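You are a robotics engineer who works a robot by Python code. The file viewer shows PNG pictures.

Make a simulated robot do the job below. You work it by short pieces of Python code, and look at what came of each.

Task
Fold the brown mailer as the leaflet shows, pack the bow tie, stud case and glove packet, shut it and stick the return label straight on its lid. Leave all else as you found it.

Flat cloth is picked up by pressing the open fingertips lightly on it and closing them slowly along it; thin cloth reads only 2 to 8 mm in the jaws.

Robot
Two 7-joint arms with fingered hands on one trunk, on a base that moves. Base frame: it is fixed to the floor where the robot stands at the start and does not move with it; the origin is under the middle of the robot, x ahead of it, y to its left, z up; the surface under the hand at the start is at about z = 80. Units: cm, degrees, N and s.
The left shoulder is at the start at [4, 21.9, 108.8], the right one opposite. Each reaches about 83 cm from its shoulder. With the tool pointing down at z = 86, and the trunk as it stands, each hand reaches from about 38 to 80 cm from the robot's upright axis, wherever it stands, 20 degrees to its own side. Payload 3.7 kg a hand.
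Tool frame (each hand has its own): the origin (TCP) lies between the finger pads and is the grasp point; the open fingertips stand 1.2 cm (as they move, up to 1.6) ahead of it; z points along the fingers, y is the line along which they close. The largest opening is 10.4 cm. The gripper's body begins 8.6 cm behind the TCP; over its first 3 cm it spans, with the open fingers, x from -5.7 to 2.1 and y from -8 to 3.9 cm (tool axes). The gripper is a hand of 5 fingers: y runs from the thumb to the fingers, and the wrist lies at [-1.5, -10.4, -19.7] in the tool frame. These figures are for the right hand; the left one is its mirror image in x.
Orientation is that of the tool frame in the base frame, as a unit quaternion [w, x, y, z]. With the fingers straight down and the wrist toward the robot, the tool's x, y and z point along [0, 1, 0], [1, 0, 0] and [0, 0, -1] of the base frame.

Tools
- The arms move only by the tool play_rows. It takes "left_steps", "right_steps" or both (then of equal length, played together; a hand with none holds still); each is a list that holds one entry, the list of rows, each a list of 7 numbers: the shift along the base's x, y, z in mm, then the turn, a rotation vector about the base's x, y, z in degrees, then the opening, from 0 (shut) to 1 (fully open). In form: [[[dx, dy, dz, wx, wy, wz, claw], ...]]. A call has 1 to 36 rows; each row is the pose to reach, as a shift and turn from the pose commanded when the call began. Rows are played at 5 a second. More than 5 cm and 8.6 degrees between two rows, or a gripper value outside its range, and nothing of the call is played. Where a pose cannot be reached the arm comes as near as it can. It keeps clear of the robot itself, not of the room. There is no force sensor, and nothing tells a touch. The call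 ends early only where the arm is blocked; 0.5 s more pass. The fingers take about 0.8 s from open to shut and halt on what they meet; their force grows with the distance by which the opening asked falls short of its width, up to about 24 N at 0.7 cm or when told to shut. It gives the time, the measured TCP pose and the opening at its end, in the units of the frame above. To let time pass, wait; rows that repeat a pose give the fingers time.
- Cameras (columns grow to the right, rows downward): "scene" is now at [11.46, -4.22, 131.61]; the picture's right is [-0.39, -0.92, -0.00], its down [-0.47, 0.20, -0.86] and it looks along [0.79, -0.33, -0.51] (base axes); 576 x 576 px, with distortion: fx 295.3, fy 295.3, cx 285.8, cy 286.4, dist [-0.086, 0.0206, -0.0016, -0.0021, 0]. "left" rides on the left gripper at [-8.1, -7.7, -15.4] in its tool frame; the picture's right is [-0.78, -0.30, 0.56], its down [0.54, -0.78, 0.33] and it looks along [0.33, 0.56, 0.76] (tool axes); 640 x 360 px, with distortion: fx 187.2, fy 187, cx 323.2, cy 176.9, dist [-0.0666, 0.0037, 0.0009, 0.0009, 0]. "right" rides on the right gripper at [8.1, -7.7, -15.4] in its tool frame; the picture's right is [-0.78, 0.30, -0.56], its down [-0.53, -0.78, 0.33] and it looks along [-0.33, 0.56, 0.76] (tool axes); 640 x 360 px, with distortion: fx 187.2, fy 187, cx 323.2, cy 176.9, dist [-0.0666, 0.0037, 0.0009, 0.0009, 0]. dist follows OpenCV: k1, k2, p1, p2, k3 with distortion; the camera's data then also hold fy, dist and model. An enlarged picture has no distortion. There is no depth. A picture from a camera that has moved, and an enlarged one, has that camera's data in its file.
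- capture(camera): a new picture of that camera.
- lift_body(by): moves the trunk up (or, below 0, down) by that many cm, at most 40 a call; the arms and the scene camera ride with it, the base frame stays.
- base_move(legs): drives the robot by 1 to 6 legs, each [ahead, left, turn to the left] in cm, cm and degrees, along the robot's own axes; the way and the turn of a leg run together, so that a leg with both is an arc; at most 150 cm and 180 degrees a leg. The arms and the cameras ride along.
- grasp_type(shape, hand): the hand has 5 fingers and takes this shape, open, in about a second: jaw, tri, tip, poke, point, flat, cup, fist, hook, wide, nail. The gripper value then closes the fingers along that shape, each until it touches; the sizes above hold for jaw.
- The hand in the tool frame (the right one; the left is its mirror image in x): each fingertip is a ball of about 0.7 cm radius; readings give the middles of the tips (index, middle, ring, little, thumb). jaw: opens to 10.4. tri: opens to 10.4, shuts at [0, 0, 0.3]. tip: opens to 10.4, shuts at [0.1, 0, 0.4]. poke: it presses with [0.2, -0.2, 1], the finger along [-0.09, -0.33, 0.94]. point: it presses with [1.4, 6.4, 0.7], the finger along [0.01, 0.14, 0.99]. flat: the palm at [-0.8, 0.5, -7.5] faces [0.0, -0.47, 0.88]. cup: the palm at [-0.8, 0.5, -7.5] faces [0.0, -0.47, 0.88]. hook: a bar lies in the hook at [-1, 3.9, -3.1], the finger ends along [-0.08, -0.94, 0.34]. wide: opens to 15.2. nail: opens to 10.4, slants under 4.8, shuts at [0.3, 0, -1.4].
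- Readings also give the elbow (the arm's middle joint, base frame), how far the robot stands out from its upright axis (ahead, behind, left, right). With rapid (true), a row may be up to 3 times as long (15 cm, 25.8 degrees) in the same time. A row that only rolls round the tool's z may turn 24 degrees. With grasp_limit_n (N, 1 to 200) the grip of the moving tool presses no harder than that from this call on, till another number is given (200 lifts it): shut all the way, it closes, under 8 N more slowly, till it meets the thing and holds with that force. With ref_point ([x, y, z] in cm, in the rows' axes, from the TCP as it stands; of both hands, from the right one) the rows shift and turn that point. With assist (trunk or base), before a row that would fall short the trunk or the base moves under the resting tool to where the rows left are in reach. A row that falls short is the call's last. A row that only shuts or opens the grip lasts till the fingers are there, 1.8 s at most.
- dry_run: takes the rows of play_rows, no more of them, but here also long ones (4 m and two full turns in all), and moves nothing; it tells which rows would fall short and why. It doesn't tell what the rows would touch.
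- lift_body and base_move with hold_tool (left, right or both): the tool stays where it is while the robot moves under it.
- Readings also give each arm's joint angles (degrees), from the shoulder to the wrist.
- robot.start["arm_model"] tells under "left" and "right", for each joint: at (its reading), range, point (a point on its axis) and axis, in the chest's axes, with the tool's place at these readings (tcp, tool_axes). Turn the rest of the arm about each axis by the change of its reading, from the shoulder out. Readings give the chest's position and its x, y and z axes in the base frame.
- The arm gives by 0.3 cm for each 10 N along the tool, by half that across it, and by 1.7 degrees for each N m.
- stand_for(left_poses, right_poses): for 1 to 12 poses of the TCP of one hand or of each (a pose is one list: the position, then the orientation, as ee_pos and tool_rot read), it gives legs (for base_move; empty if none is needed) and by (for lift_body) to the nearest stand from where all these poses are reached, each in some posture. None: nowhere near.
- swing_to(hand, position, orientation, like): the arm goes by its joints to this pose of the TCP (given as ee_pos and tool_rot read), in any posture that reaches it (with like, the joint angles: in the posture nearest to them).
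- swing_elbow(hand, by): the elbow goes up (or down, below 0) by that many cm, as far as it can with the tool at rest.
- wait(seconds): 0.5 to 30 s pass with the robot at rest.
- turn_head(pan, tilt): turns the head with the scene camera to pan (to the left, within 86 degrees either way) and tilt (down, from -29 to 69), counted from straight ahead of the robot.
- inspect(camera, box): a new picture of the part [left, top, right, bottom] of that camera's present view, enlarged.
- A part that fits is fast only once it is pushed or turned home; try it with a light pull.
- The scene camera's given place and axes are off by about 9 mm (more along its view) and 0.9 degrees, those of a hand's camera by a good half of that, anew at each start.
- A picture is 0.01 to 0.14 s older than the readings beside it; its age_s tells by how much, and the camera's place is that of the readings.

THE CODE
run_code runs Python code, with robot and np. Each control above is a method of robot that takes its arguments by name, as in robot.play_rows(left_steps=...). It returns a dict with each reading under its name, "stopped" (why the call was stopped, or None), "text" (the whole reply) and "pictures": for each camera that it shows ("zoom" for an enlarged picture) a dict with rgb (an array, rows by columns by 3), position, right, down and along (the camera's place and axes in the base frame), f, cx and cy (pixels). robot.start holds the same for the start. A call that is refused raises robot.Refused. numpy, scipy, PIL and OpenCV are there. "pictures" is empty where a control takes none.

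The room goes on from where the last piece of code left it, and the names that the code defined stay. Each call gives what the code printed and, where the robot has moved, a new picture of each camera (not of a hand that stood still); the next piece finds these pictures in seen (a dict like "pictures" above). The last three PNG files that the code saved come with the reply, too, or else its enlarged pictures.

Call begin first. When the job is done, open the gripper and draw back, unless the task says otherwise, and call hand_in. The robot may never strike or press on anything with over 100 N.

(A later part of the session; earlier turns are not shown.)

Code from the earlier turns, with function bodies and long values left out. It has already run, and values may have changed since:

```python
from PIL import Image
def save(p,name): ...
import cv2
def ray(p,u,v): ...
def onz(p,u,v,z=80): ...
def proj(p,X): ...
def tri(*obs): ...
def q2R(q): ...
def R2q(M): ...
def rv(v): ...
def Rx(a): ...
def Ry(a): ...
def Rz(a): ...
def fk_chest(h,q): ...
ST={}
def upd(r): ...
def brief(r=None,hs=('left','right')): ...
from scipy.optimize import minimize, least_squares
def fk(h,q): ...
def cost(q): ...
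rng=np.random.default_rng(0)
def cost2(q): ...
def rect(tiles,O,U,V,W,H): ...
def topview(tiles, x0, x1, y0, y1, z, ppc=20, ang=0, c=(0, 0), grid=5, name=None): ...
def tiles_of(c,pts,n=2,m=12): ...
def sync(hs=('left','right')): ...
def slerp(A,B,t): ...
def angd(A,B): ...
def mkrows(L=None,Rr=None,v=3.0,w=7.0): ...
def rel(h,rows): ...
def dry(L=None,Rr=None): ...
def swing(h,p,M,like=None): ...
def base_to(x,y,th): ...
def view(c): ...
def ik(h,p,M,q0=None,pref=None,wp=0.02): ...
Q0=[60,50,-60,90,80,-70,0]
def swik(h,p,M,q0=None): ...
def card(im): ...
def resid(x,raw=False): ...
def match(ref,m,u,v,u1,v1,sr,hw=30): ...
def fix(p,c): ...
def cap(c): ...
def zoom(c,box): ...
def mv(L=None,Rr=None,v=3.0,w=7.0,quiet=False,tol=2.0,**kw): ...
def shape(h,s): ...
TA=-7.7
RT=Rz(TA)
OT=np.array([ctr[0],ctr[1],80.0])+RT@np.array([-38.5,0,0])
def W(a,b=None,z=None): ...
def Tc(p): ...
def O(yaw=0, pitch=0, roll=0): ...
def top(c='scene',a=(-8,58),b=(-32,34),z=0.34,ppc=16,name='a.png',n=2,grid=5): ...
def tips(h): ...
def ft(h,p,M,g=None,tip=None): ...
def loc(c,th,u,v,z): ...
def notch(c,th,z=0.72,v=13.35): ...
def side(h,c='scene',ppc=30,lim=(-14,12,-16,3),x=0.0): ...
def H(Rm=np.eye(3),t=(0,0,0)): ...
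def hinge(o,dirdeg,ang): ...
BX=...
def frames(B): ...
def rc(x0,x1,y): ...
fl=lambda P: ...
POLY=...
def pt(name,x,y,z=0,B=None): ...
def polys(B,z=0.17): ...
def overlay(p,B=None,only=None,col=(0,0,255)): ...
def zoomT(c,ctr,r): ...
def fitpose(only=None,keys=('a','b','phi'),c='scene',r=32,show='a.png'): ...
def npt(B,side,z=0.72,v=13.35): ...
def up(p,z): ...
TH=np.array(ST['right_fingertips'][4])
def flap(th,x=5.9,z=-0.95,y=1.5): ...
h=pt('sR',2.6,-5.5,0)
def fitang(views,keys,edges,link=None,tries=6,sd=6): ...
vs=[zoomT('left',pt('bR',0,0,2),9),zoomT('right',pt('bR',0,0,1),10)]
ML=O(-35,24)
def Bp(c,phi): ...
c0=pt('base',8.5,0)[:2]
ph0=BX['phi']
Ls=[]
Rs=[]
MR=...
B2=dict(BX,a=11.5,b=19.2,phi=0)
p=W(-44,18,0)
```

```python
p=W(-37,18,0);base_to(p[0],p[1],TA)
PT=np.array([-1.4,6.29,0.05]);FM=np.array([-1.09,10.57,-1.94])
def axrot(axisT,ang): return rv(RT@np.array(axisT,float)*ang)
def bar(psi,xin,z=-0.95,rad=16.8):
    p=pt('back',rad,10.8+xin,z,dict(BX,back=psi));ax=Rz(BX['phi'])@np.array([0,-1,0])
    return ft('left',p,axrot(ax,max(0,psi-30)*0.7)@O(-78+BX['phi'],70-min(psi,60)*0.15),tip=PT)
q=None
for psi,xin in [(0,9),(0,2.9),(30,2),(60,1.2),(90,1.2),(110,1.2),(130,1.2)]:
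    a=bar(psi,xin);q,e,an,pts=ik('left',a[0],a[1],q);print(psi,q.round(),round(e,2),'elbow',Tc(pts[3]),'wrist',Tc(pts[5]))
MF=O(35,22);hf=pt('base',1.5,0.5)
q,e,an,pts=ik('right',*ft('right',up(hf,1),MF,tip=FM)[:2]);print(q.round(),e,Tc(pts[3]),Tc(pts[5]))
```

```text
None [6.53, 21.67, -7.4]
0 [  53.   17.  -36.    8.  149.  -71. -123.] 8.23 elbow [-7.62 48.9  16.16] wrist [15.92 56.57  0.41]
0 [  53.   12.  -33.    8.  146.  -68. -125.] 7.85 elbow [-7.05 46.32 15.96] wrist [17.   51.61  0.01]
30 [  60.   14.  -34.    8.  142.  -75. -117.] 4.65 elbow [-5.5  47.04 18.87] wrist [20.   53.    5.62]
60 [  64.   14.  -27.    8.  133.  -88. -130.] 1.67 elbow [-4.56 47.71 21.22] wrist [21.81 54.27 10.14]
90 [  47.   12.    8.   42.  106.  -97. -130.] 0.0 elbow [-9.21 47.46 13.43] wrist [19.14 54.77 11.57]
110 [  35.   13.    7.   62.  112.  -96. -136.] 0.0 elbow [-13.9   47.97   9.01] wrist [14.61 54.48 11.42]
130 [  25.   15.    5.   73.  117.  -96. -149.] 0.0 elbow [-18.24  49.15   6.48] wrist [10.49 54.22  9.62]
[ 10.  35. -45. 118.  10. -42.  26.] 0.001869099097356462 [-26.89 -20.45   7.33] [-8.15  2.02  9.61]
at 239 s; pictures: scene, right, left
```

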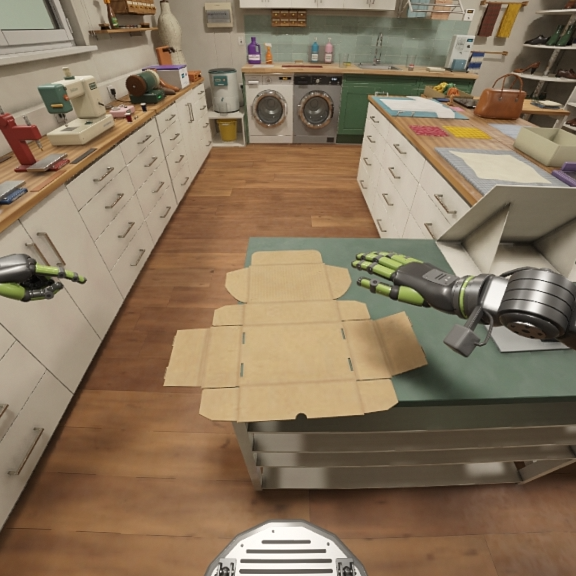

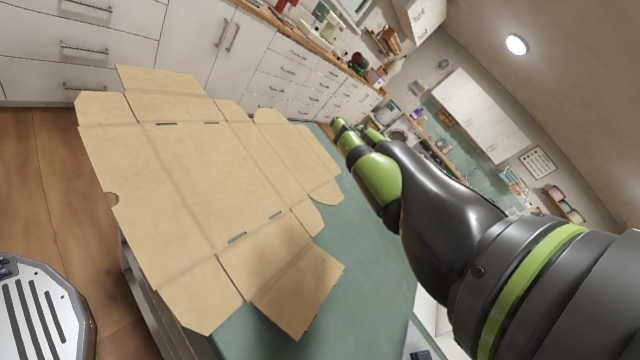

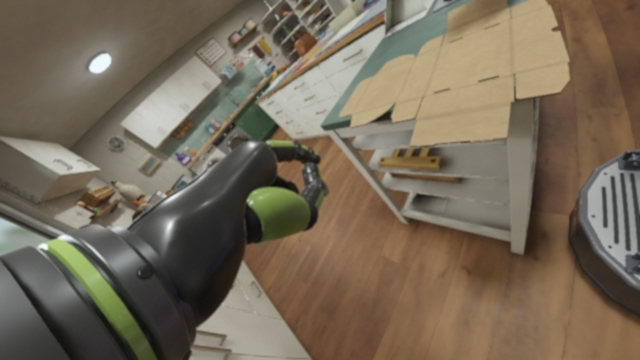

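```python
import contextlib
@contextlib.contextmanager
def virtual(a,b,head,z=None):
    old=(ST['chest position'],ST['chest axes']);p=W(a,b,0)
    ST['chest position']=[p[0],p[1],old[0][2] if z is None else z];ST['chest axes']=Rz(TA+head).T.tolist()
    try: yield
    finally: ST['chest position'],ST['chest axes']=old
def chk(h,poses,q=None):
    q=Q0 if q is None else q
    for a in poses:
        q,e,an,pts=ik(h,a[0],a[1],q);print(h[0],q.round().astype(int),round(e,2),round(an,1),'elbow',Tc(pts[3]).round(),'wrist',Tc(pts[5]).round())
    return q
with virtual(-33,29,-22,110):
    chk('left',[bar(*x) for x in [(0,9),(0,2.9),(30,2),(60,1.2),(90,1.2),(110,1.2),(130,1.2)]],ST['left_joint angles'])
    chk('right',[ft('right',up(hf,1),O(25,22),tip=FM)])
```

```text
l [  43   30  -14    8  144  -88 -124] 2.43 8.5 elbow [ 4. 55. 11.] wrist [26. 61. -6.]
l [  45   25  -10    8  139  -85 -126] 2.13 7.4 elbow [ 4. 52. 11.] wrist [27. 55. -7.]
l [  38   18   30   39   97  -88 -100] 0.0 0.0 elbow [ 1. 50.  8.] wrist [29. 56.  1.]
l [ 30  10  35  72  92 -91 -98] 0.0 0.0 elbow [-3. 48.  4.] wrist [25. 55.  9.]
l [  20    8   33   93  100  -90 -107] 0.0 0.0 elbow [-8. 48.  1.] wrist [19. 55. 12.]
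l [  13    5   34  104  104  -92 -118] 0.0 0.0 elbow [-12.  48.  -0.] wrist [15. 54. 11.]
l [   5    2   34  111  106  -95 -133] 0.0 0.0 elbow [-16.  48.  -1.] wrist [10. 54. 10.]
r [ 18  31 -50 120  21 -47  16] 0.0 0.0 elbow [-34. -10.   4.] wrist [-10.   6.  10.]
at 239 s; pictures: none, as the robot has not moved
```

```python
def bar(psi,xin,z=-0.95,rad=16.8):
    p=pt('back',rad,10.8+xin,z,dict(BX,back=psi));ax=Rz(BX['phi'])@np.array([0,-1,0])
    return ft('left',p,axrot(ax,max(0,psi-30)*0.7)@O(-72-min(psi,60)*0.1+BX['phi'],68-min(psi,60)*0.12),tip=PT)
with virtual(-32,29,-24,107):
    chk('left',[bar(*x) for x in [(0,9,-2),(0,2.9,-2),(30,2),(60,1.2),(90,1.2),(110,1.2),(130,1.2)]],ST['left_joint angles'])
    chk('right',[ft('right',up(hf,1),O(25,22),tip=FM)])
mv(L=[ft('left',[22,48,20],O(-50,35),tip=PT)],Rr=[ft('right',[16,0,20],O(30,22),tip=FM)])
p=W(-33,29,0);base_to(p[0],p[1],TA-24);upd(robot.lift_body(by=-6));sync();upd(robot.turn_head(pan=8,tilt=44));brief();print(ST['stands out'],Tc(ST['chest position']))
```

```text
l [  41   32    2    8  132  -91 -124] 0.34 1.2 elbow [ 5. 55.  8.] wrist [28. 62. -9.]
l [  44   21   57   12   75  -92 -123] 0.02 0.1 elbow [ 5. 51.  7.] wrist [ 28.  56. -10.]
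l [ 32  11  42  61  88 -89 -88] 0.0 0.0 elbow [-0. 47.  2.] wrist [28. 56.  1.]
l [ 28  12  35  81  95 -89 -91] 0.0 0.0 elbow [-2. 48.  0.] wrist [25. 55.  9.]
l [  19    9   35  101  101  -88 -100] 0.0 0.0 elbow [-6. 49. -2.] wrist [19. 55. 12.]
l [  12    6   36  111  105  -90 -111] 0.0 0.0 elbow [-10.  49.  -3.] wrist [15. 54. 11.]
l [   5    2   37  117  108  -94 -126] 0.0 0.0 elbow [-15.  48.  -4.] wrist [10. 54. 10.]
r [ 21  31 -51 124  23 -52  17] 0.0 0.0 elbow [-33. -11.   2.] wrist [-10.   6.  10.]
l at [67.04 47.95 96.39] err [-0.21 -0.12 -0.04] rot 0.2 gap 0.0 q [ 54  68 -52  76 141 -49 -72]
r at [47.65 -6.32 94.28] err [ 0.   -0.06  0.04] rot 0.4 gap 9.61 q [ 69  82 -78 132  48 -32  40]
None [11.58, 31.56, -31.7]
l [77.93 30.28 90.35] y [ 0.11 -0.81  0.57] z [ 0.08 -0.57 -0.82] gap 0.0 q [53.6, 67.2, -51.0, 76.0, 140.6, -49.4, -71.9]
r [ 37.89 -11.1   88.25] y [ 0.93 -0.03  0.38] z [ 0.38 -0.01 -0.93] gap 9.61 q [67.6, 81.7, -77.4, 131.7, 47.2, -32.1, 40.5]
[60.4, 39.3, 57.3, 59.7] [-33.01  28.68  27.56]
at 246 s; pictures: scene, right, left
```

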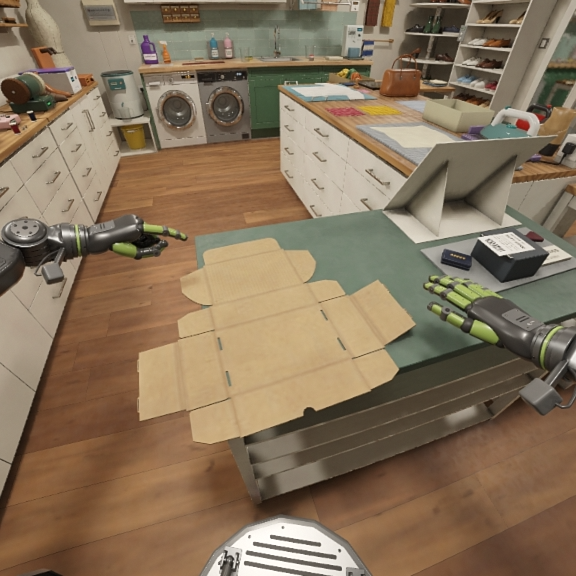

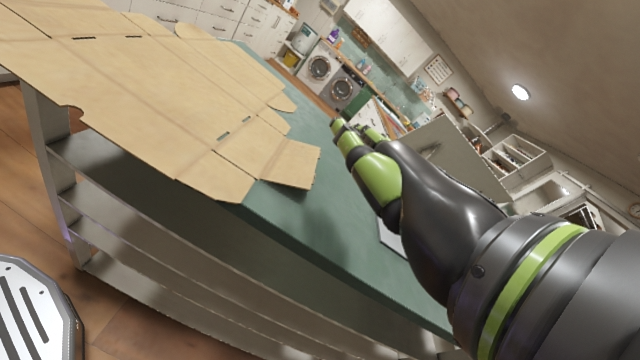

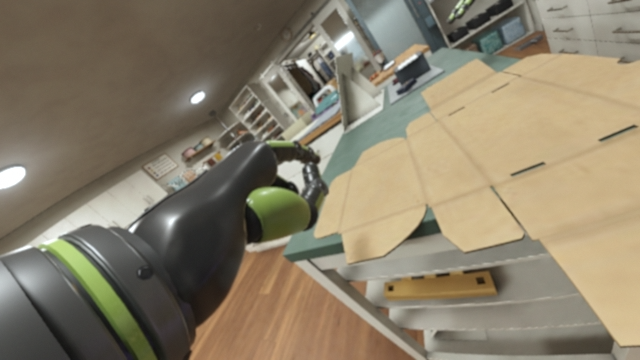

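```python
def bar(psi,xin,z=-0.95,rad=16.5):
    p=pt('back',rad,10.8+xin,z,dict(BX,back=psi));ax=Rz(BX['phi'])@np.array([0,-1,0])
    return ft('left',p,axrot(ax,max(0,psi-30)*0.7)@O(-68-min(psi,60)*0.17+BX['phi'],66-min(psi,60)*0.1),tip=PT)
MF=O(25,22)
mv(Rr=[ft('right',up(hf,10),MF,tip=FM),ft('right',up(hf,2.5),MF,tip=FM)])
for z in (1.0,0.4):
    mv(Rr=[ft('right',up(hf,z),MF,tip=FM)],v=0.8);print(tips('right')[:,2])
dry(L=[bar(25,10),bar(0,8.5,-2.2),bar(0,3,-2.2)])
mv(L=[bar(25,10),bar(0,8.5,-2.2)],v=2)
```

```text
r at [46.75 12.12 76.61] err [-0.09  0.   -0.13] rot 0.3 gap 9.61 q [ 54  39 -85 124  13 -46  53]
r at [46.76 12.17 75.16] err [-0.08  0.05 -0.08] rot 0.3 gap 9.61 q [ 52  39 -86 123  11 -44  53]
[0.94 0.91 1.02 1.56 1.62]
r at [46.81 12.2  74.86] err [-0.03  0.08  0.22] rot 0.6 gap 0.0 q [ 50  39 -85 122   9 -43  54]
[0.9  0.82 0.98 1.35 1.33]
every row is in reach
left fingertips at the last pose, as now bent (base frame): [[79.2, 25.6, 78.0], [78.9, 34.1, 74.0], [80.2, 35.1, 73.9], [81.3, 35.8, 74.0], [77.7, 29.1, 76.2]]
l at [79.98 33.93 72.35] err [-0.12  0.09  0.11] rot 0.1 gap 0.0 q [  34   33   -2   20  140  -83 -121]
at 253 s; pictures: scene, right, left
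```

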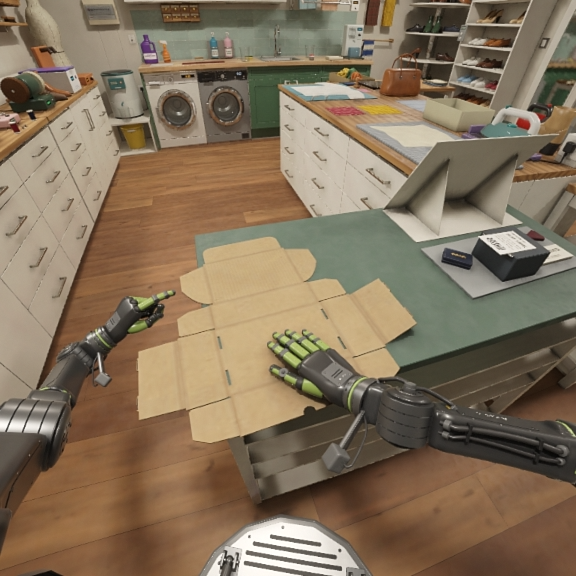

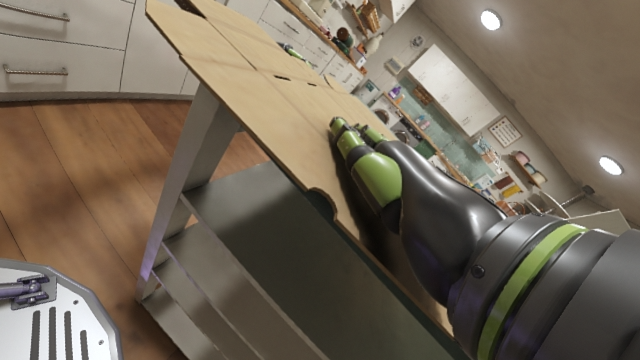

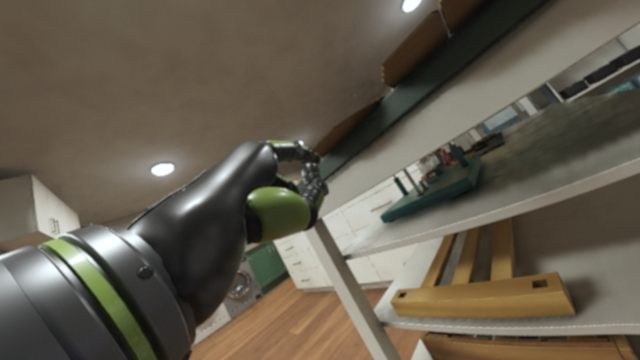

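```python
mv(L=[bar(0,3.0,-2.2)],v=1.2)
mv(L=[bar(p,3.0-1.6*max(0,p-12)/38) for p in range(0,51,5)],v=1.2)
BX.update(back=48)
vs=[zoomT('scene',pt('lid',3,0),24)]
fitang(vs,['back','lid','wL','tuck'],{'lid':[1],'tuck':[0,3,6],'wR':[3,4,5,6,7],'wL':[3,4,5,6,7],'eBL':[2,3,4],'eBR':[2,3,4]},sd=4)
Image.fromarray(overlay(vs[0])).save('a.png')
```

```text
l at [79.76 28.54 72.38] err [0.05 0.19 0.14] rot 0.1 gap 0.0 q [  31   28   -1   30  139  -74 -120]
l at [76.21 27.69 87.01] err [ 0.12  0.29 -0.03] rot 0.3 gap 0.0 q [  20   40   -1   72  137  -61 -103]
{'back': 55.6, 'lid': -3.8, 'wL': -31.0, 'tuck': 38.2} med px 0.95
at 260 s; pictures: scene, left, a.png
```

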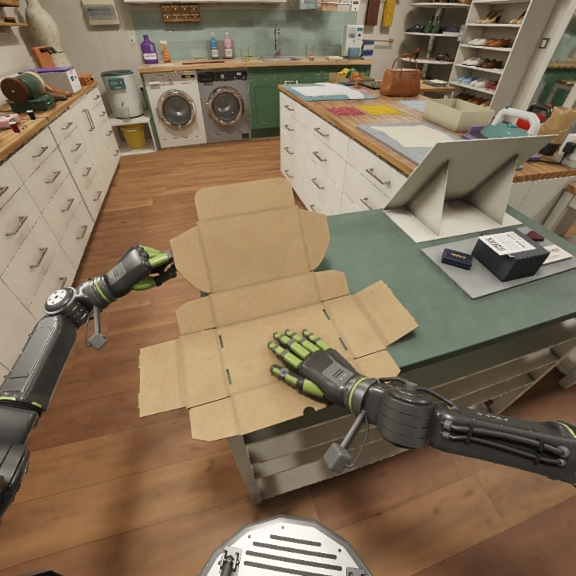

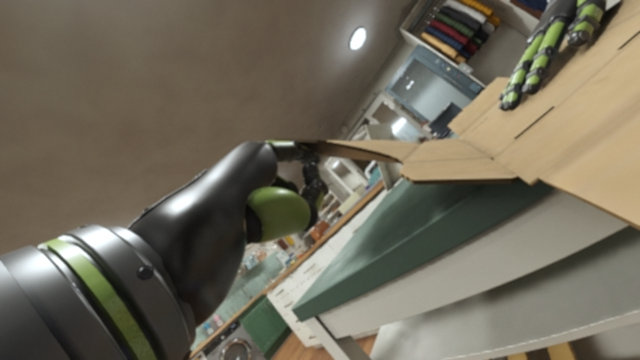

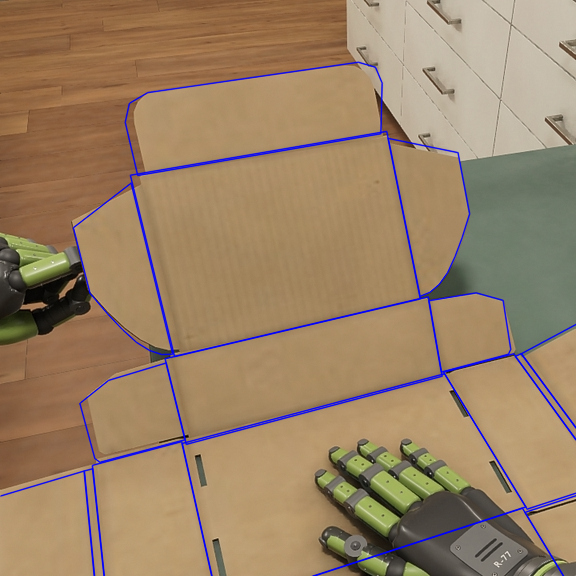

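```python
BX.update(back=0,lid=0,wL=0,tuck=0)
fitang([zoomT('scene',pt('base',0,0),26)],['a','b','phi'],{'front':[1],'eFL':[1,2,3,4],'iL':[0,1,2],'sL':[0,2],'eFR':[1,2]})
mv(L=[bar(p,1.4) for p in range(55,101,5)],v=1.5)
i1=cap('scene')['rgb'];i2=cap('left')['rgb']
mv(L=[bar(p,1.4) for p in range(105,126,5)],v=1.5)
Image.fromarray(i1).save('a.png');Image.fromarray(i2).save('b.png')
```

```text
{'a': 11.5, 'b': 16.5, 'phi': 2.4} med px 0.42
l at [65.57 27.97 93.62] err [-0.09  0.19  0.05] rot 0.2 gap 9.59 q [   4   39   12  102  134  -61 -123]
l at [59.54 28.51 92.78] err [-0.08  0.17  0.05] rot 0.4 gap 0.01 q [  -7   32   19  112  131  -65 -139]
at 265 s; pictures: scene, right, left, a.png, b.png
```

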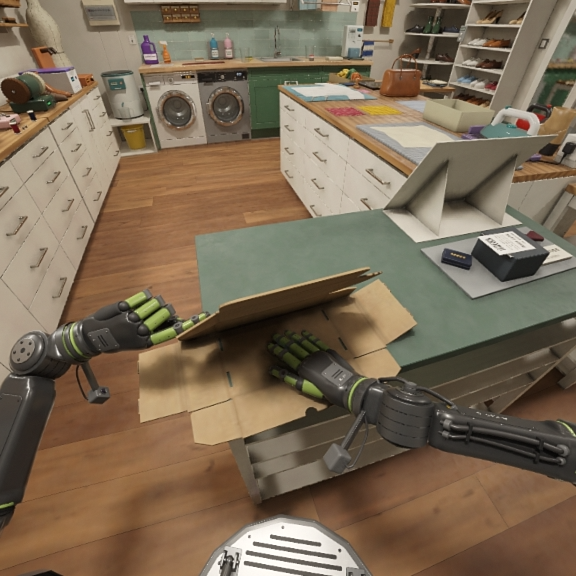

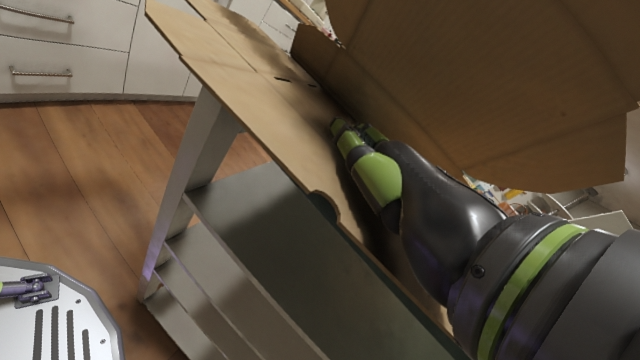

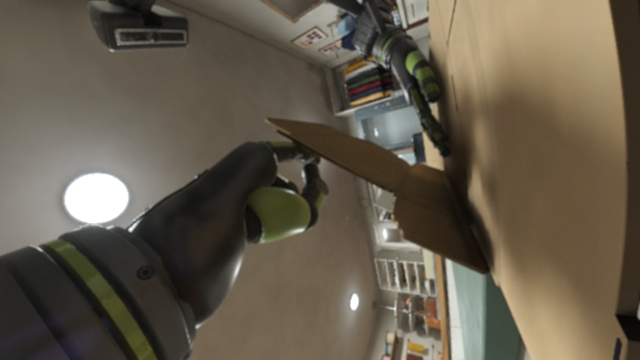

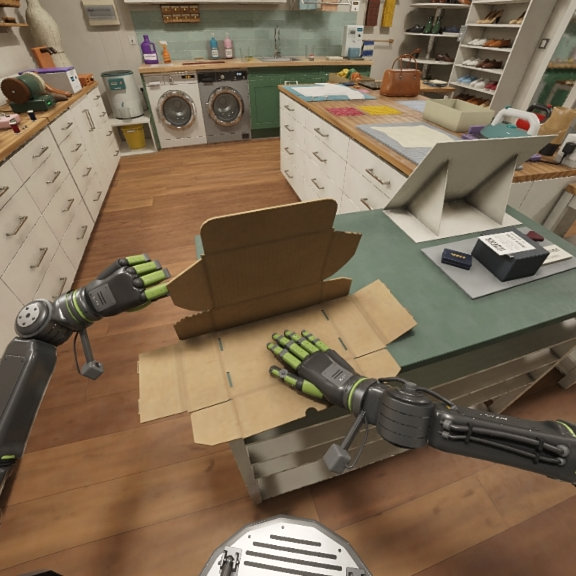

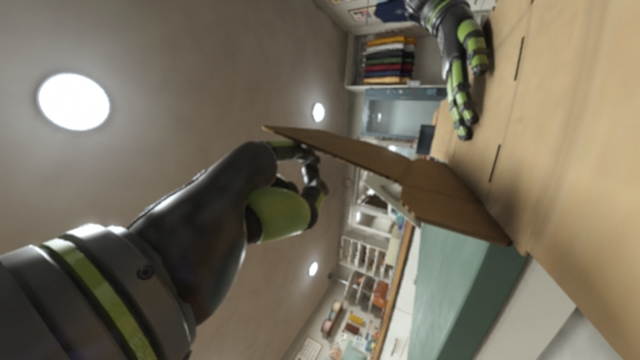

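```python
E_back={'lid':[],'tuck':[0,3,6],'wR':[3,4,5,6,7],'wL':[3,4,5,6,7],'eBL':[0,2,3,4],'eBR':[2,3,4]}
BX.update(back=116,lid=14,wL=8)
vs=[zoomT('left',pt('back',8,13),14),zoomT('scene',pt('lid',3,0),24)]
fitang(vs,['back','lid','wL'],E_back,sd=4,tries=10);i1=overlay(vs[0])
mv(L=[bar(p,1.4) for p in range(120,64,-5)],v=1.5)
upd(robot.wait(seconds=1))
BX.update(back=84,lid=0,wL=0)
vs=[zoomT('left',pt('back',8,13),16),zoomT('scene',pt('lid',3,0),24)]
fitang(vs,['back','lid'],E_back,sd=4,tries=10)
Image.fromarray(np.vstack([i1,overlay(vs[0])])).save('a.png');Image.fromarray(overlay(vs[1])).save('b.png')
```

```text
{'back': 115.5, 'lid': 11.4, 'wL': 22.9} med px 0.83
l at [73.84 27.21 90.08] err [ 0.12  0.19 -0.01] rot 0.5 gap 0.01 q [  19   42    0   80  137  -61 -108]
{'back': 78.5, 'lid': -4.4} med px 1.47
at 269 s; pictures: scene, right, left, a.png, b.png
```

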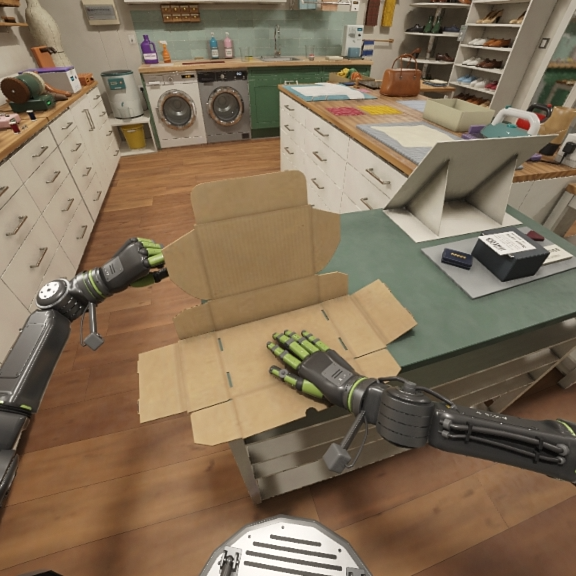

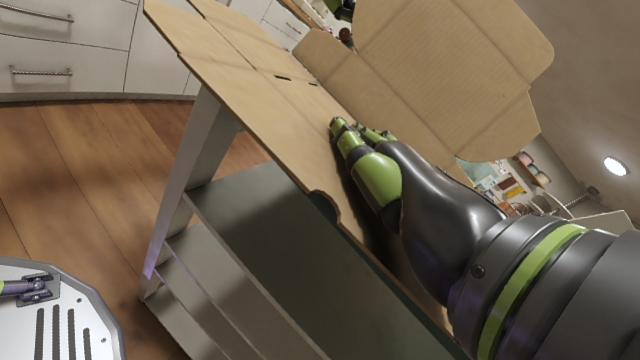

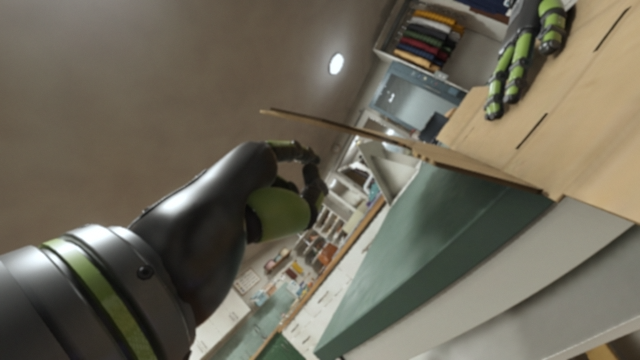

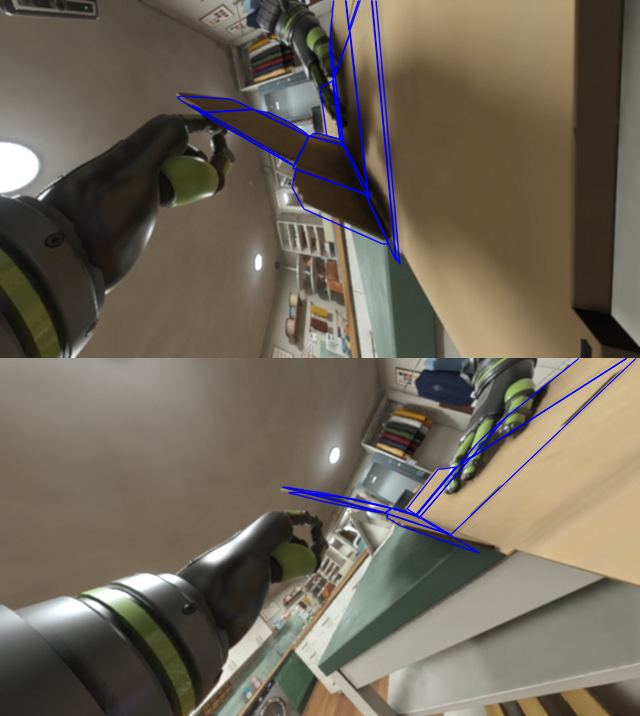

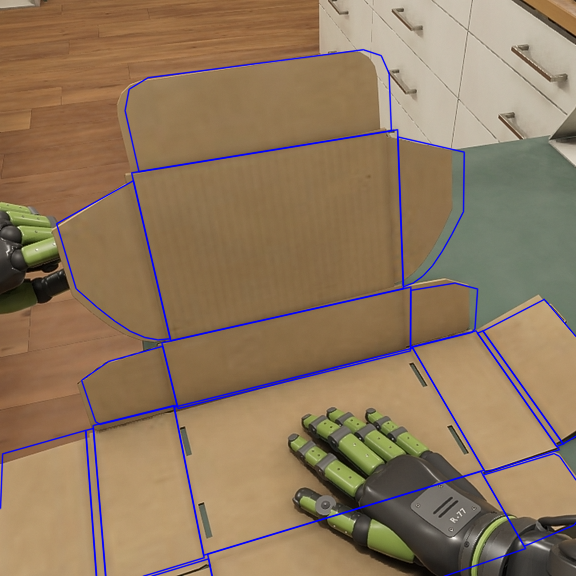

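```python
from scipy.ndimage import map_coordinates
OUT={'front':[1],'eFL':[0,2,3,4],'eFR':[0,2,3,4],'eBL':[0,2,3,4],'eBR':[0,2,3,4],'wL':[2,3,4,5,6,7],'wR':[2,3,4,5,6,7],'tuck':[0,1,2,3,4,5,6],'sL':[0,2],'sR':[0,2],'iL':[0,1,2],'iR':[0,1,2]}
def samples(extra=None):
    S_=[]
    for k,ii in {**OUT,**(extra or {})}.items():
        P=np.array(POLY[k],float)
        for i in ii:
            a,b=P[i],P[(i+1)%len(P)];n=max(1,int(np.linalg.norm(b-a)/1.2))
            S_+=[(k,*(a+(b-a)*(j+.5)/n)) for j in range(n)]
    for x in(-4,4):
        for y in(-11.2,11.2):
            S_+=[('base',x+dx,y+dy) for dx in(-1,0,1) for dy in(-.25,.25)]
    return S_
def visible(X,cam,T,names):
    vis=np.ones(len(X),bool)
    for k,P in POLY.items():
        Ti=np.linalg.inv(T[k]);c=Ti[:3,:3]@cam+Ti[:3,3];Y=X@Ti[:3,:3].T+Ti[:3,3]
        t=c[2]/(c[2]-Y[:,2]+1e-9);I=c[:2]+t[:,None]*(Y[:,:2]-c[:2]);dist=(1-t)*np.linalg.norm(Y-c,axis=1)
        ct=np.array(P,'f4')
        for i in np.where((t>0)&(dist>0.6))[0]:
            if names[i]!=k and cv2.pointPolygonTest(ct,(float(I[i,0]),float(I[i,1])),False)>0: vis[i]=False
    return vis
def fit(views,keys,link=None,tries=5,sd=4,extra=None,show='a.png'):
    S_=samples(extra);names=[s[0] for s in S_];XY=np.array([s[1:] for s in S_]);idx={k:np.array([i for i,n in enumerate(names) if n==k]) for k in set(names)}
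    dts=[cv2.distanceTransform(255-cv2.Canny(cv2.GaussianBlur(p['rgb'],(0,0),0.8),25,60),cv2.DIST_L2,5) for p in views]
    cams=[Tc(p['position']) for p in views]
    def mk(x):
        B=dict(BX);B.update(dict(zip(keys,map(float,x))))
        for k,v in (link or {}).items(): B[k]=B[v]
        return B
    def pts(T,cam):
        X=np.zeros((len(XY),3))
        for k,ii in idx.items():
            s=np.sign(T[k][:3,2]@(cam-T[k][:3,3]))*0.15
            X[ii]=XY[ii]@T[k][:3,:2].T+T[k][:3,3]+s*T[k][:3,2]
        return X
    x0=np.array([BX[k] for k in keys],float);s=np.array([0.4 if k in('a','b') else 1 if k=='phi' else sd for k in keys])
    T=frames(mk(x0));VIS=[]
    for p,cam in zip(views,cams):
        X=pts(T,cam);Xw=X@RT.T+OT;uv=proj(p,Xw);h_,w_=p['rgb'].shape[:2]
        VIS.append(visible(X,cam,T,names)&(uv[:,0]>4)&(uv[:,0]<w_-4)&(uv[:,1]>4)&(uv[:,1]<h_-4)&((Xw-p['position'])@p['along']>3))
    def f(x):
        T=frames(mk(x));out=[(x-x0)/s*0.3]
        for p,dt,cam,vis in zip(views,dts,cams,VIS):
            if vis.sum()==0: continue
            Y=pts(T,cam)[vis]@RT.T+OT-p['position'];z=Y@p['along']
            out.append(map_coordinates(dt,[Y@p['down']/z*p['f']+p['cy'],Y@p['right']/z*p['f']+p['cx']],order=1,mode='nearest'))
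        return np.concatenate(out)
    best=None
    for i in range(tries):
        x=x0+(i>0)*rng.normal(0,0.7,len(x0))*s
        for fs in (5,1.5): 
            o=least_squares(f,x,loss='cauchy',f_scale=fs,x_scale=s,jac='2-point',diff_step=None,max_nfev=25);x=o.x
        if best is None or o.cost<best.cost: best=o
    BX.update(mk(best.x));print({k:round(BX[k],1) for k in keys},'med px',np.median(best.fun).round(2))
    if show: montage([ov(p) for p in views],show)
def ov(p,B=None):
    B=B or BX;im=np.ascontiguousarray(p['rgb'].copy());T=frames(B);cam=Tc(p['position']);X=[];names=[]
    for k,P in POLY.items():
        P=np.array(P,float);s=np.sign(T[k][:3,2]@(cam-T[k][:3,3]))*0.15
        for i in range(len(P)):
            a,b=P[i],P[(i+1)%len(P)];n=max(1,int(np.linalg.norm(b-a)/0.5))
            for j in range(n): X.append((T[k]@np.r_[a+(b-a)*j/n,s,1])[:3]);names.append(k)
    X=np.array(X);v=visible(X,cam,T,names);Xw=X@RT.T+OT;v&=(Xw-p['position'])@p['along']>3
    if v.any():
        for u,vv in proj(p,Xw[v]):
            if abs(u)<2000 and abs(vv)<2000: cv2.circle(im,(int(round(u)),int(round(vv))),1,(0,60,255),-1)
    return im
def montage(ims,name='a.png'):
    ims=[i['rgb'] if isinstance(i,dict) else i for i in ims]
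    sq=[i for i in ims if i.shape[0]>400];wd=[i for i in ims if i.shape[0]<=400];cols=list(sq)+[np.vstack(wd[i:i+2]) for i in range(0,len(wd),2)]
    Hh=max(c.shape[0] for c in cols);Image.fromarray(np.hstack([np.pad(c,((0,Hh-c.shape[0]),(0,0),(0,0))) for c in cols])).save(name)
import time;t0=time.time()
vs=[zoomT('scene',pt('base',3,0,6),30),zoomT('left',pt('back',6,13),14),zoomT('right',pt('back',6,0),26)]
BX.update(wL=0,lid=0,back=80)
fit(vs,['a','b','phi','back','lid','sL','wL']);print(time.time()-t0)
```

```text
{'a': 11.2, 'b': 16.7, 'phi': 4.1, 'back': 72.9, 'lid': 0.0, 'sL': 0.6, 'wL': 7.9} med px 0.59
9.361393213272095
at 269 s; pictures: a.png
```

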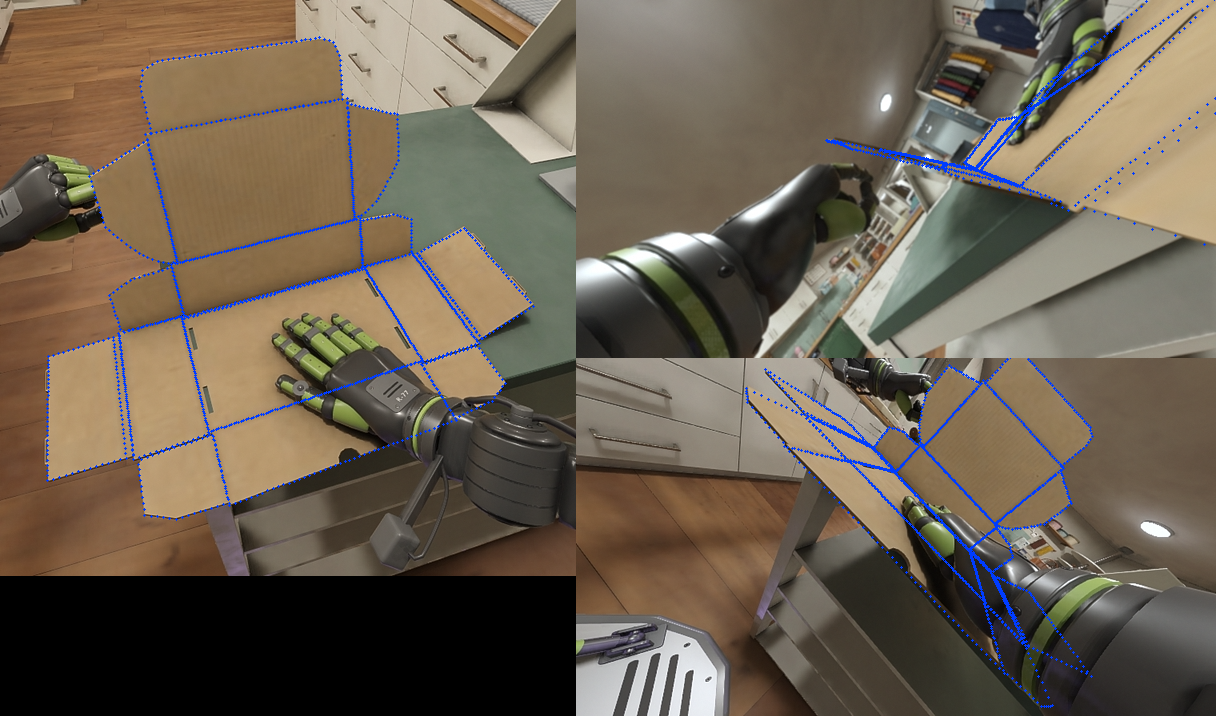

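```python
mv(L=[bar(p,0.8) for p in range(70,136,5)],v=1.5)
upd(robot.wait(seconds=4))
vh=[zoomT('scene',pt('base',3,0,6),30),zoomT('left',pt('base',4,13,8),14),zoomT('right',pt('back',6,0),26)]
mv(L=[bar(p,0.8) for p in range(130,69,-5)],v=1.5)
upd(robot.wait(seconds=1))
BX.update(back=122,lid=14,wL=22);fit(vh,['a','b','phi','back','lid','wL'],show='b.png',tries=4)
BX.update(back=86,lid=2,wL=8)
vs=[zoomT('scene',pt('base',3,0,6),30),zoomT('left',pt('back',6,13),14),zoomT('right',pt('back',6,0),26)]
fit(vs,['a','b','phi','back','lid','wL'],tries=4)
```

```text
l at [56.73 28.46 91.73] err [0.02 0.24 0.07] rot 0.5 gap 9.61 q [ -12   28   20  118  129  -65 -148]
l at [71.95 27.42 90.81] err [-0.03  0.17 -0.09] rot 0.2 gap 0.0 q [  13   41    4   87  136  -58 -109]
{'a': 11.1, 'b': 16.7, 'phi': 4.4, 'back': 126.1, 'lid': 13.8, 'wL': 17.4} med px 0.92
{'a': 11.2, 'b': 16.7, 'phi': 4.6, 'back': 99.7, 'lid': 3.7, 'wL': -0.6} med px 0.65
at 280 s; pictures: scene, left, b.png, a.png
```

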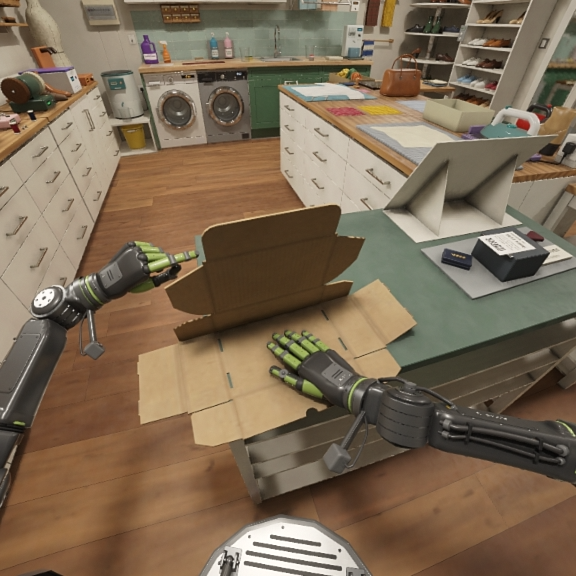

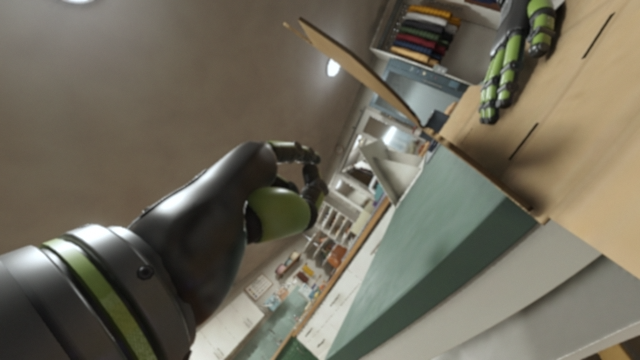

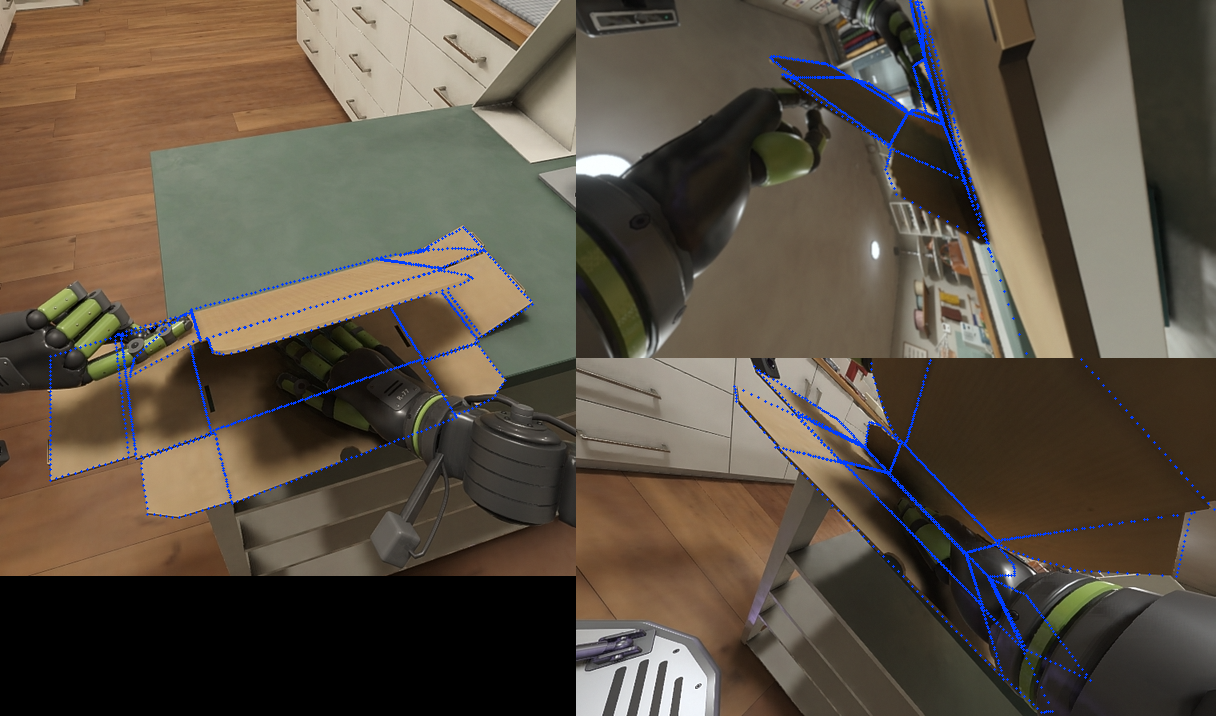

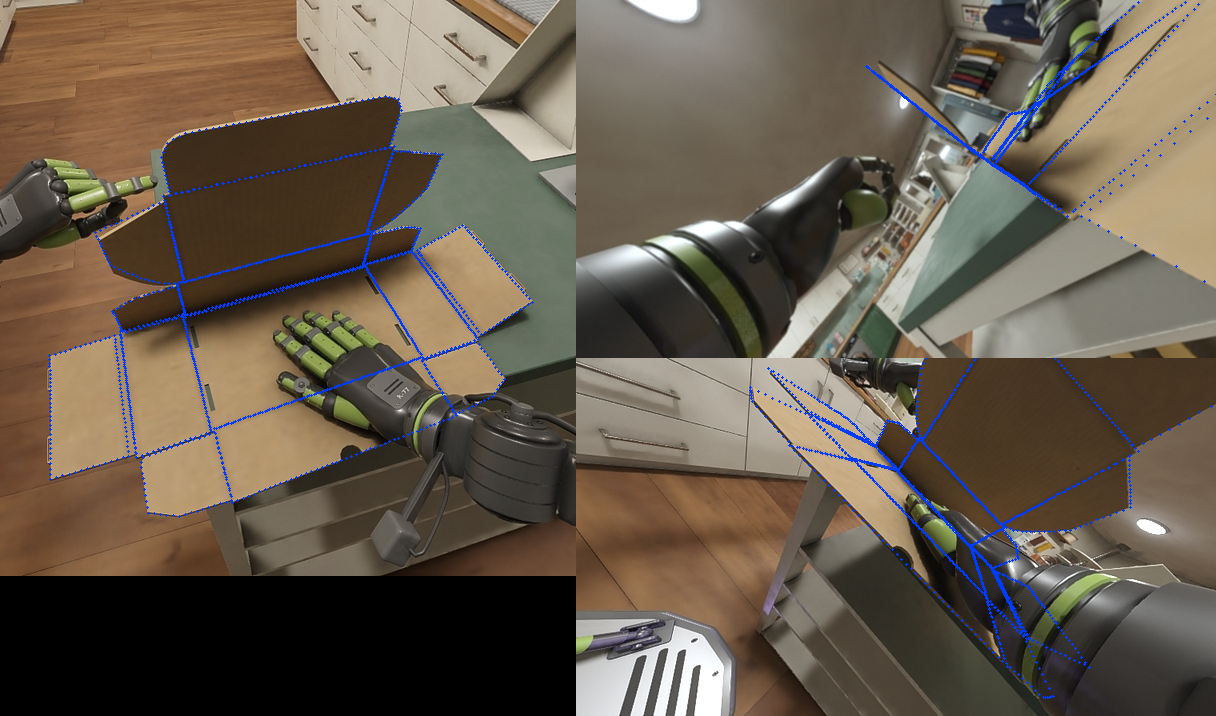

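```python
MP=O(-45,42)
def pb(psi,z=0.92): return ft('left',pt('back',10.5,7,z,dict(BX,back=psi)),MP,tip=PT)
s0=ft('left',[6,40,17],O(-55,45),tip=PT)
chk('left',[s0,pb(102,4),pb(54)],ST['left_joint angles'])
mv(L=[bar(70,12),s0,pb(102,4)],v=2.5)
mv(L=[pb(p) for p in range(102,55,-5)]+[pb(55)],v=1)
vh=[zoomT('scene',pt('base',3,0,6),30),zoomT('right',pt('back',6,0),26)]
mv(L=[pb(p) for p in range(60,103,6)]+[pb(102,3)],v=1)
upd(robot.wait(seconds=1))
BX.update(back=56,lid=-3,wL=0);fit(vh,['a','b','phi','back','lid'],show='b.png',tries=3)
BX.update(back=85,lid=0)
vs=[zoomT('scene',pt('base',3,0,6),30),zoomT('right',pt('back',6,0),26)]
fit(vs,['a','b','phi','back','lid'],tries=3)
```

```text
l [-20  11  64 144 102 -80 -38] 0.17 0.6 elbow [-26.  58.  -2.] wrist [-6. 63. 19.]
l [-20  23   2 144  28 -40  -2] 0.57 1.3 elbow [-23.  62.  -1.] wrist [-3. 44. 12.]
l [ -2  45  -7 126  28 -31  19] 0.0 0.0 elbow [-10.  67.   5.] wrist [ 7. 45. 13.]
NOTE: ['left hand out of reach, approached as far as the arm can: row 15 (row 15: joint 4 at its end (1 is at the shoulder); short by 2.4 cm and 1.0 degrees)']
STOPPED None ['left']
l [51.26 42.11 92.55] y [ 0.32 -0.63  0.71] z [ 0.32 -0.63 -0.71] gap 0.0 q [-56.9, 30.0, 60.4, 143.7, 120.4, -41.1, -54.0]
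Traceback (most recent call last):
  File "code47", line 5, in <module>
    mv(L=[bar(70,12),s0,pb(102,4)],v=2.5)
    ~~^^^^^^^^^^^^^^^^^^^^^^^^^^^^^^^^^^^
  File "code20", line 21, in mv
    print('STOPPED',r.get('stopped'),bad);sync(list(out));brief(hs=list(out));raise RuntimeError('stopped')
                                                                              ^^^^^^^^^^^^^^^^^^^^^^^^^^^^^
RuntimeError: stopped
at 284 s; pictures: scene, left
```

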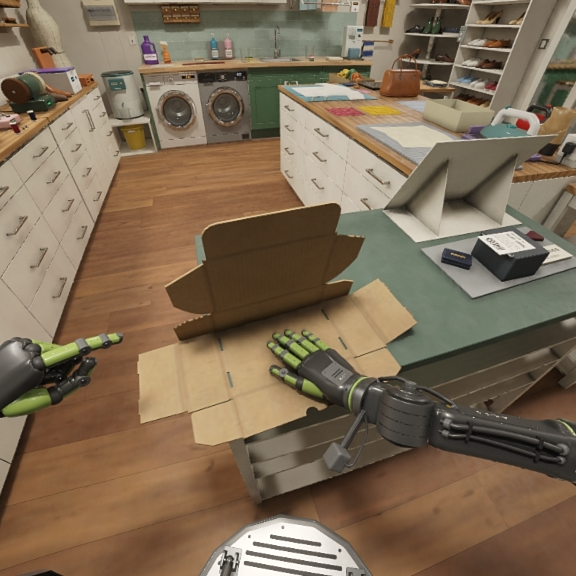

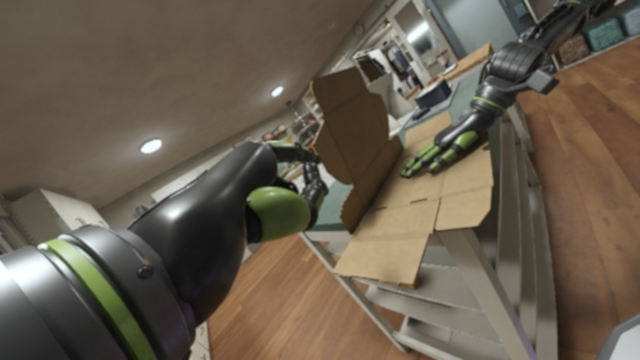

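```python
mv(Rr=[ft('right',up(hf,4),MF,tip=FM),ft('right',[5,8,10],MF,tip=FM)])
upd(robot.lift_body(by=7));sync()
p=W(-45,19,0);base_to(p[0],p[1],TA);upd(robot.turn_head(pan=0,tilt=44))
print(tips('left')[0],tips('right')[1])
s0=ft('left',[4,34,15],O(-45,42),tip=PT)
q=chk('left',[s0,pb(102,4),pb(54)])
swing('left',s0[0],s0[1],ik('left',s0[0],s0[1],Q0)[0])
MF=O(35,22)
mv(Rr=[ft('right',[5,12,10],MF,tip=FM),ft('right',up(hf,3),MF,tip=FM)]);mv(Rr=[ft('right',up(hf,0.3),MF,tip=FM)],v=1)
```

```text
r at [37.36  3.97 84.11] err [-0.28  0.05 -0.13] rot 0.2 gap 0.01 q [ 63  68 -84 141  32 -35  44]
None [-1.59, 22.18, -7.5]
[-13.75  45.1   23.96] [-1.62 15.32 16.92]
l [  2  58 -15 116 100 -22 -45] 0.0 0.0 elbow [-38.  67.  17.] wrist [-12.  54.  18.]
l [ 19  32 -27  99  75 -27 -38] 0.0 0.0 elbow [-30.  57.   9.] wrist [-4. 44. 13.]
l [ 34   9  -6  67  76 -48 -65] 0.0 0.0 elbow [-22.  46.  10.] wrist [ 7. 45. 13.]
l [47.42 36.1  90.8 ] y [ 0.45 -0.59  0.67] z [ 0.41 -0.53 -0.74] gap 0.0 q [0.6, 57.1, -12.1, 116.9, 99.8, -23.1, -44.8]
r at [47.3  10.62 77.35] err [0.03 0.04 0.11] rot 0.3 gap 0.01 q [ 48  42 -81 106   7 -35  59]
r at [47.34 10.76 74.84] err [0.07 0.18 0.3 ] rot 0.5 gap 0.01 q [ 44  40 -80 102   2 -31  60]
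at 300 s; pictures: scene, right, left
```

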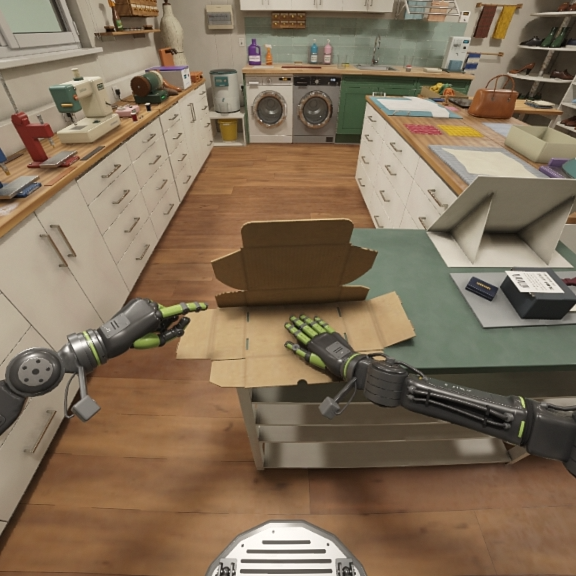

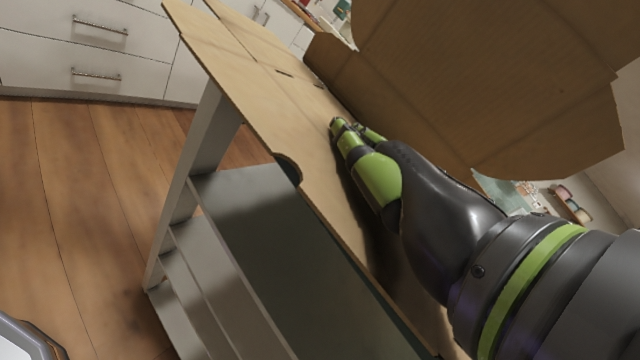

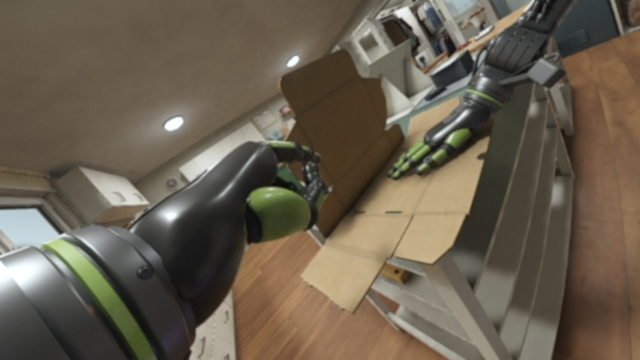

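```python
mv(L=[pb(102,4)],v=2.5)
mv(L=[pb(p) for p in range(102,55,-5)]+[pb(55)],v=1)
vh=[zoomT('scene',pt('base',3,0,6),30),zoomT('right',pt('back',6,0),26),zoomT('left',pt('back',6,8),14)]
mv(L=[pb(p) for p in range(60,103,6)]+[pb(102,3)],v=1)
upd(robot.wait(seconds=1))
vs=[zoomT('scene',pt('base',3,0,6),30),zoomT('right',pt('back',6,0),26),zoomT('left',pt('back',6,8),14)]
BX.update(back=56,lid=-3,wL=0);fit(vh,['a','b','phi','back','lid'],show='b.png',tries=3)
BX.update(back=85,lid=0)
fit(vs,['a','b','phi','back','lid'],tries=3)
```

```text
l at [53.85 24.83 85.35] err [-0.07 -0.06 -0.09] rot 0.1 gap 0.0 q [ 21  36 -32 100  76 -23 -34]
l at [65.36 24.25 85.26] err [ 0.09 -0.01  0.13] rot 0.1 gap 9.6 q [ 38  23 -30  69  95 -33 -62]
l at [54.98 24.9  85.67] err [0.08 0.07 0.02] rot 0.1 gap 9.6 q [ 23  36 -33  98  78 -23 -36]
{'a': 11.2, 'b': 16.7, 'phi': 4.5, 'back': 57.5, 'lid': -1.9} med px 0.66
{'a': 11.2, 'b': 16.7, 'phi': 4.6, 'back': 70.8, 'lid': -3.5} med px 0.69
at 310 s; pictures: scene, left, b.png, a.png
```

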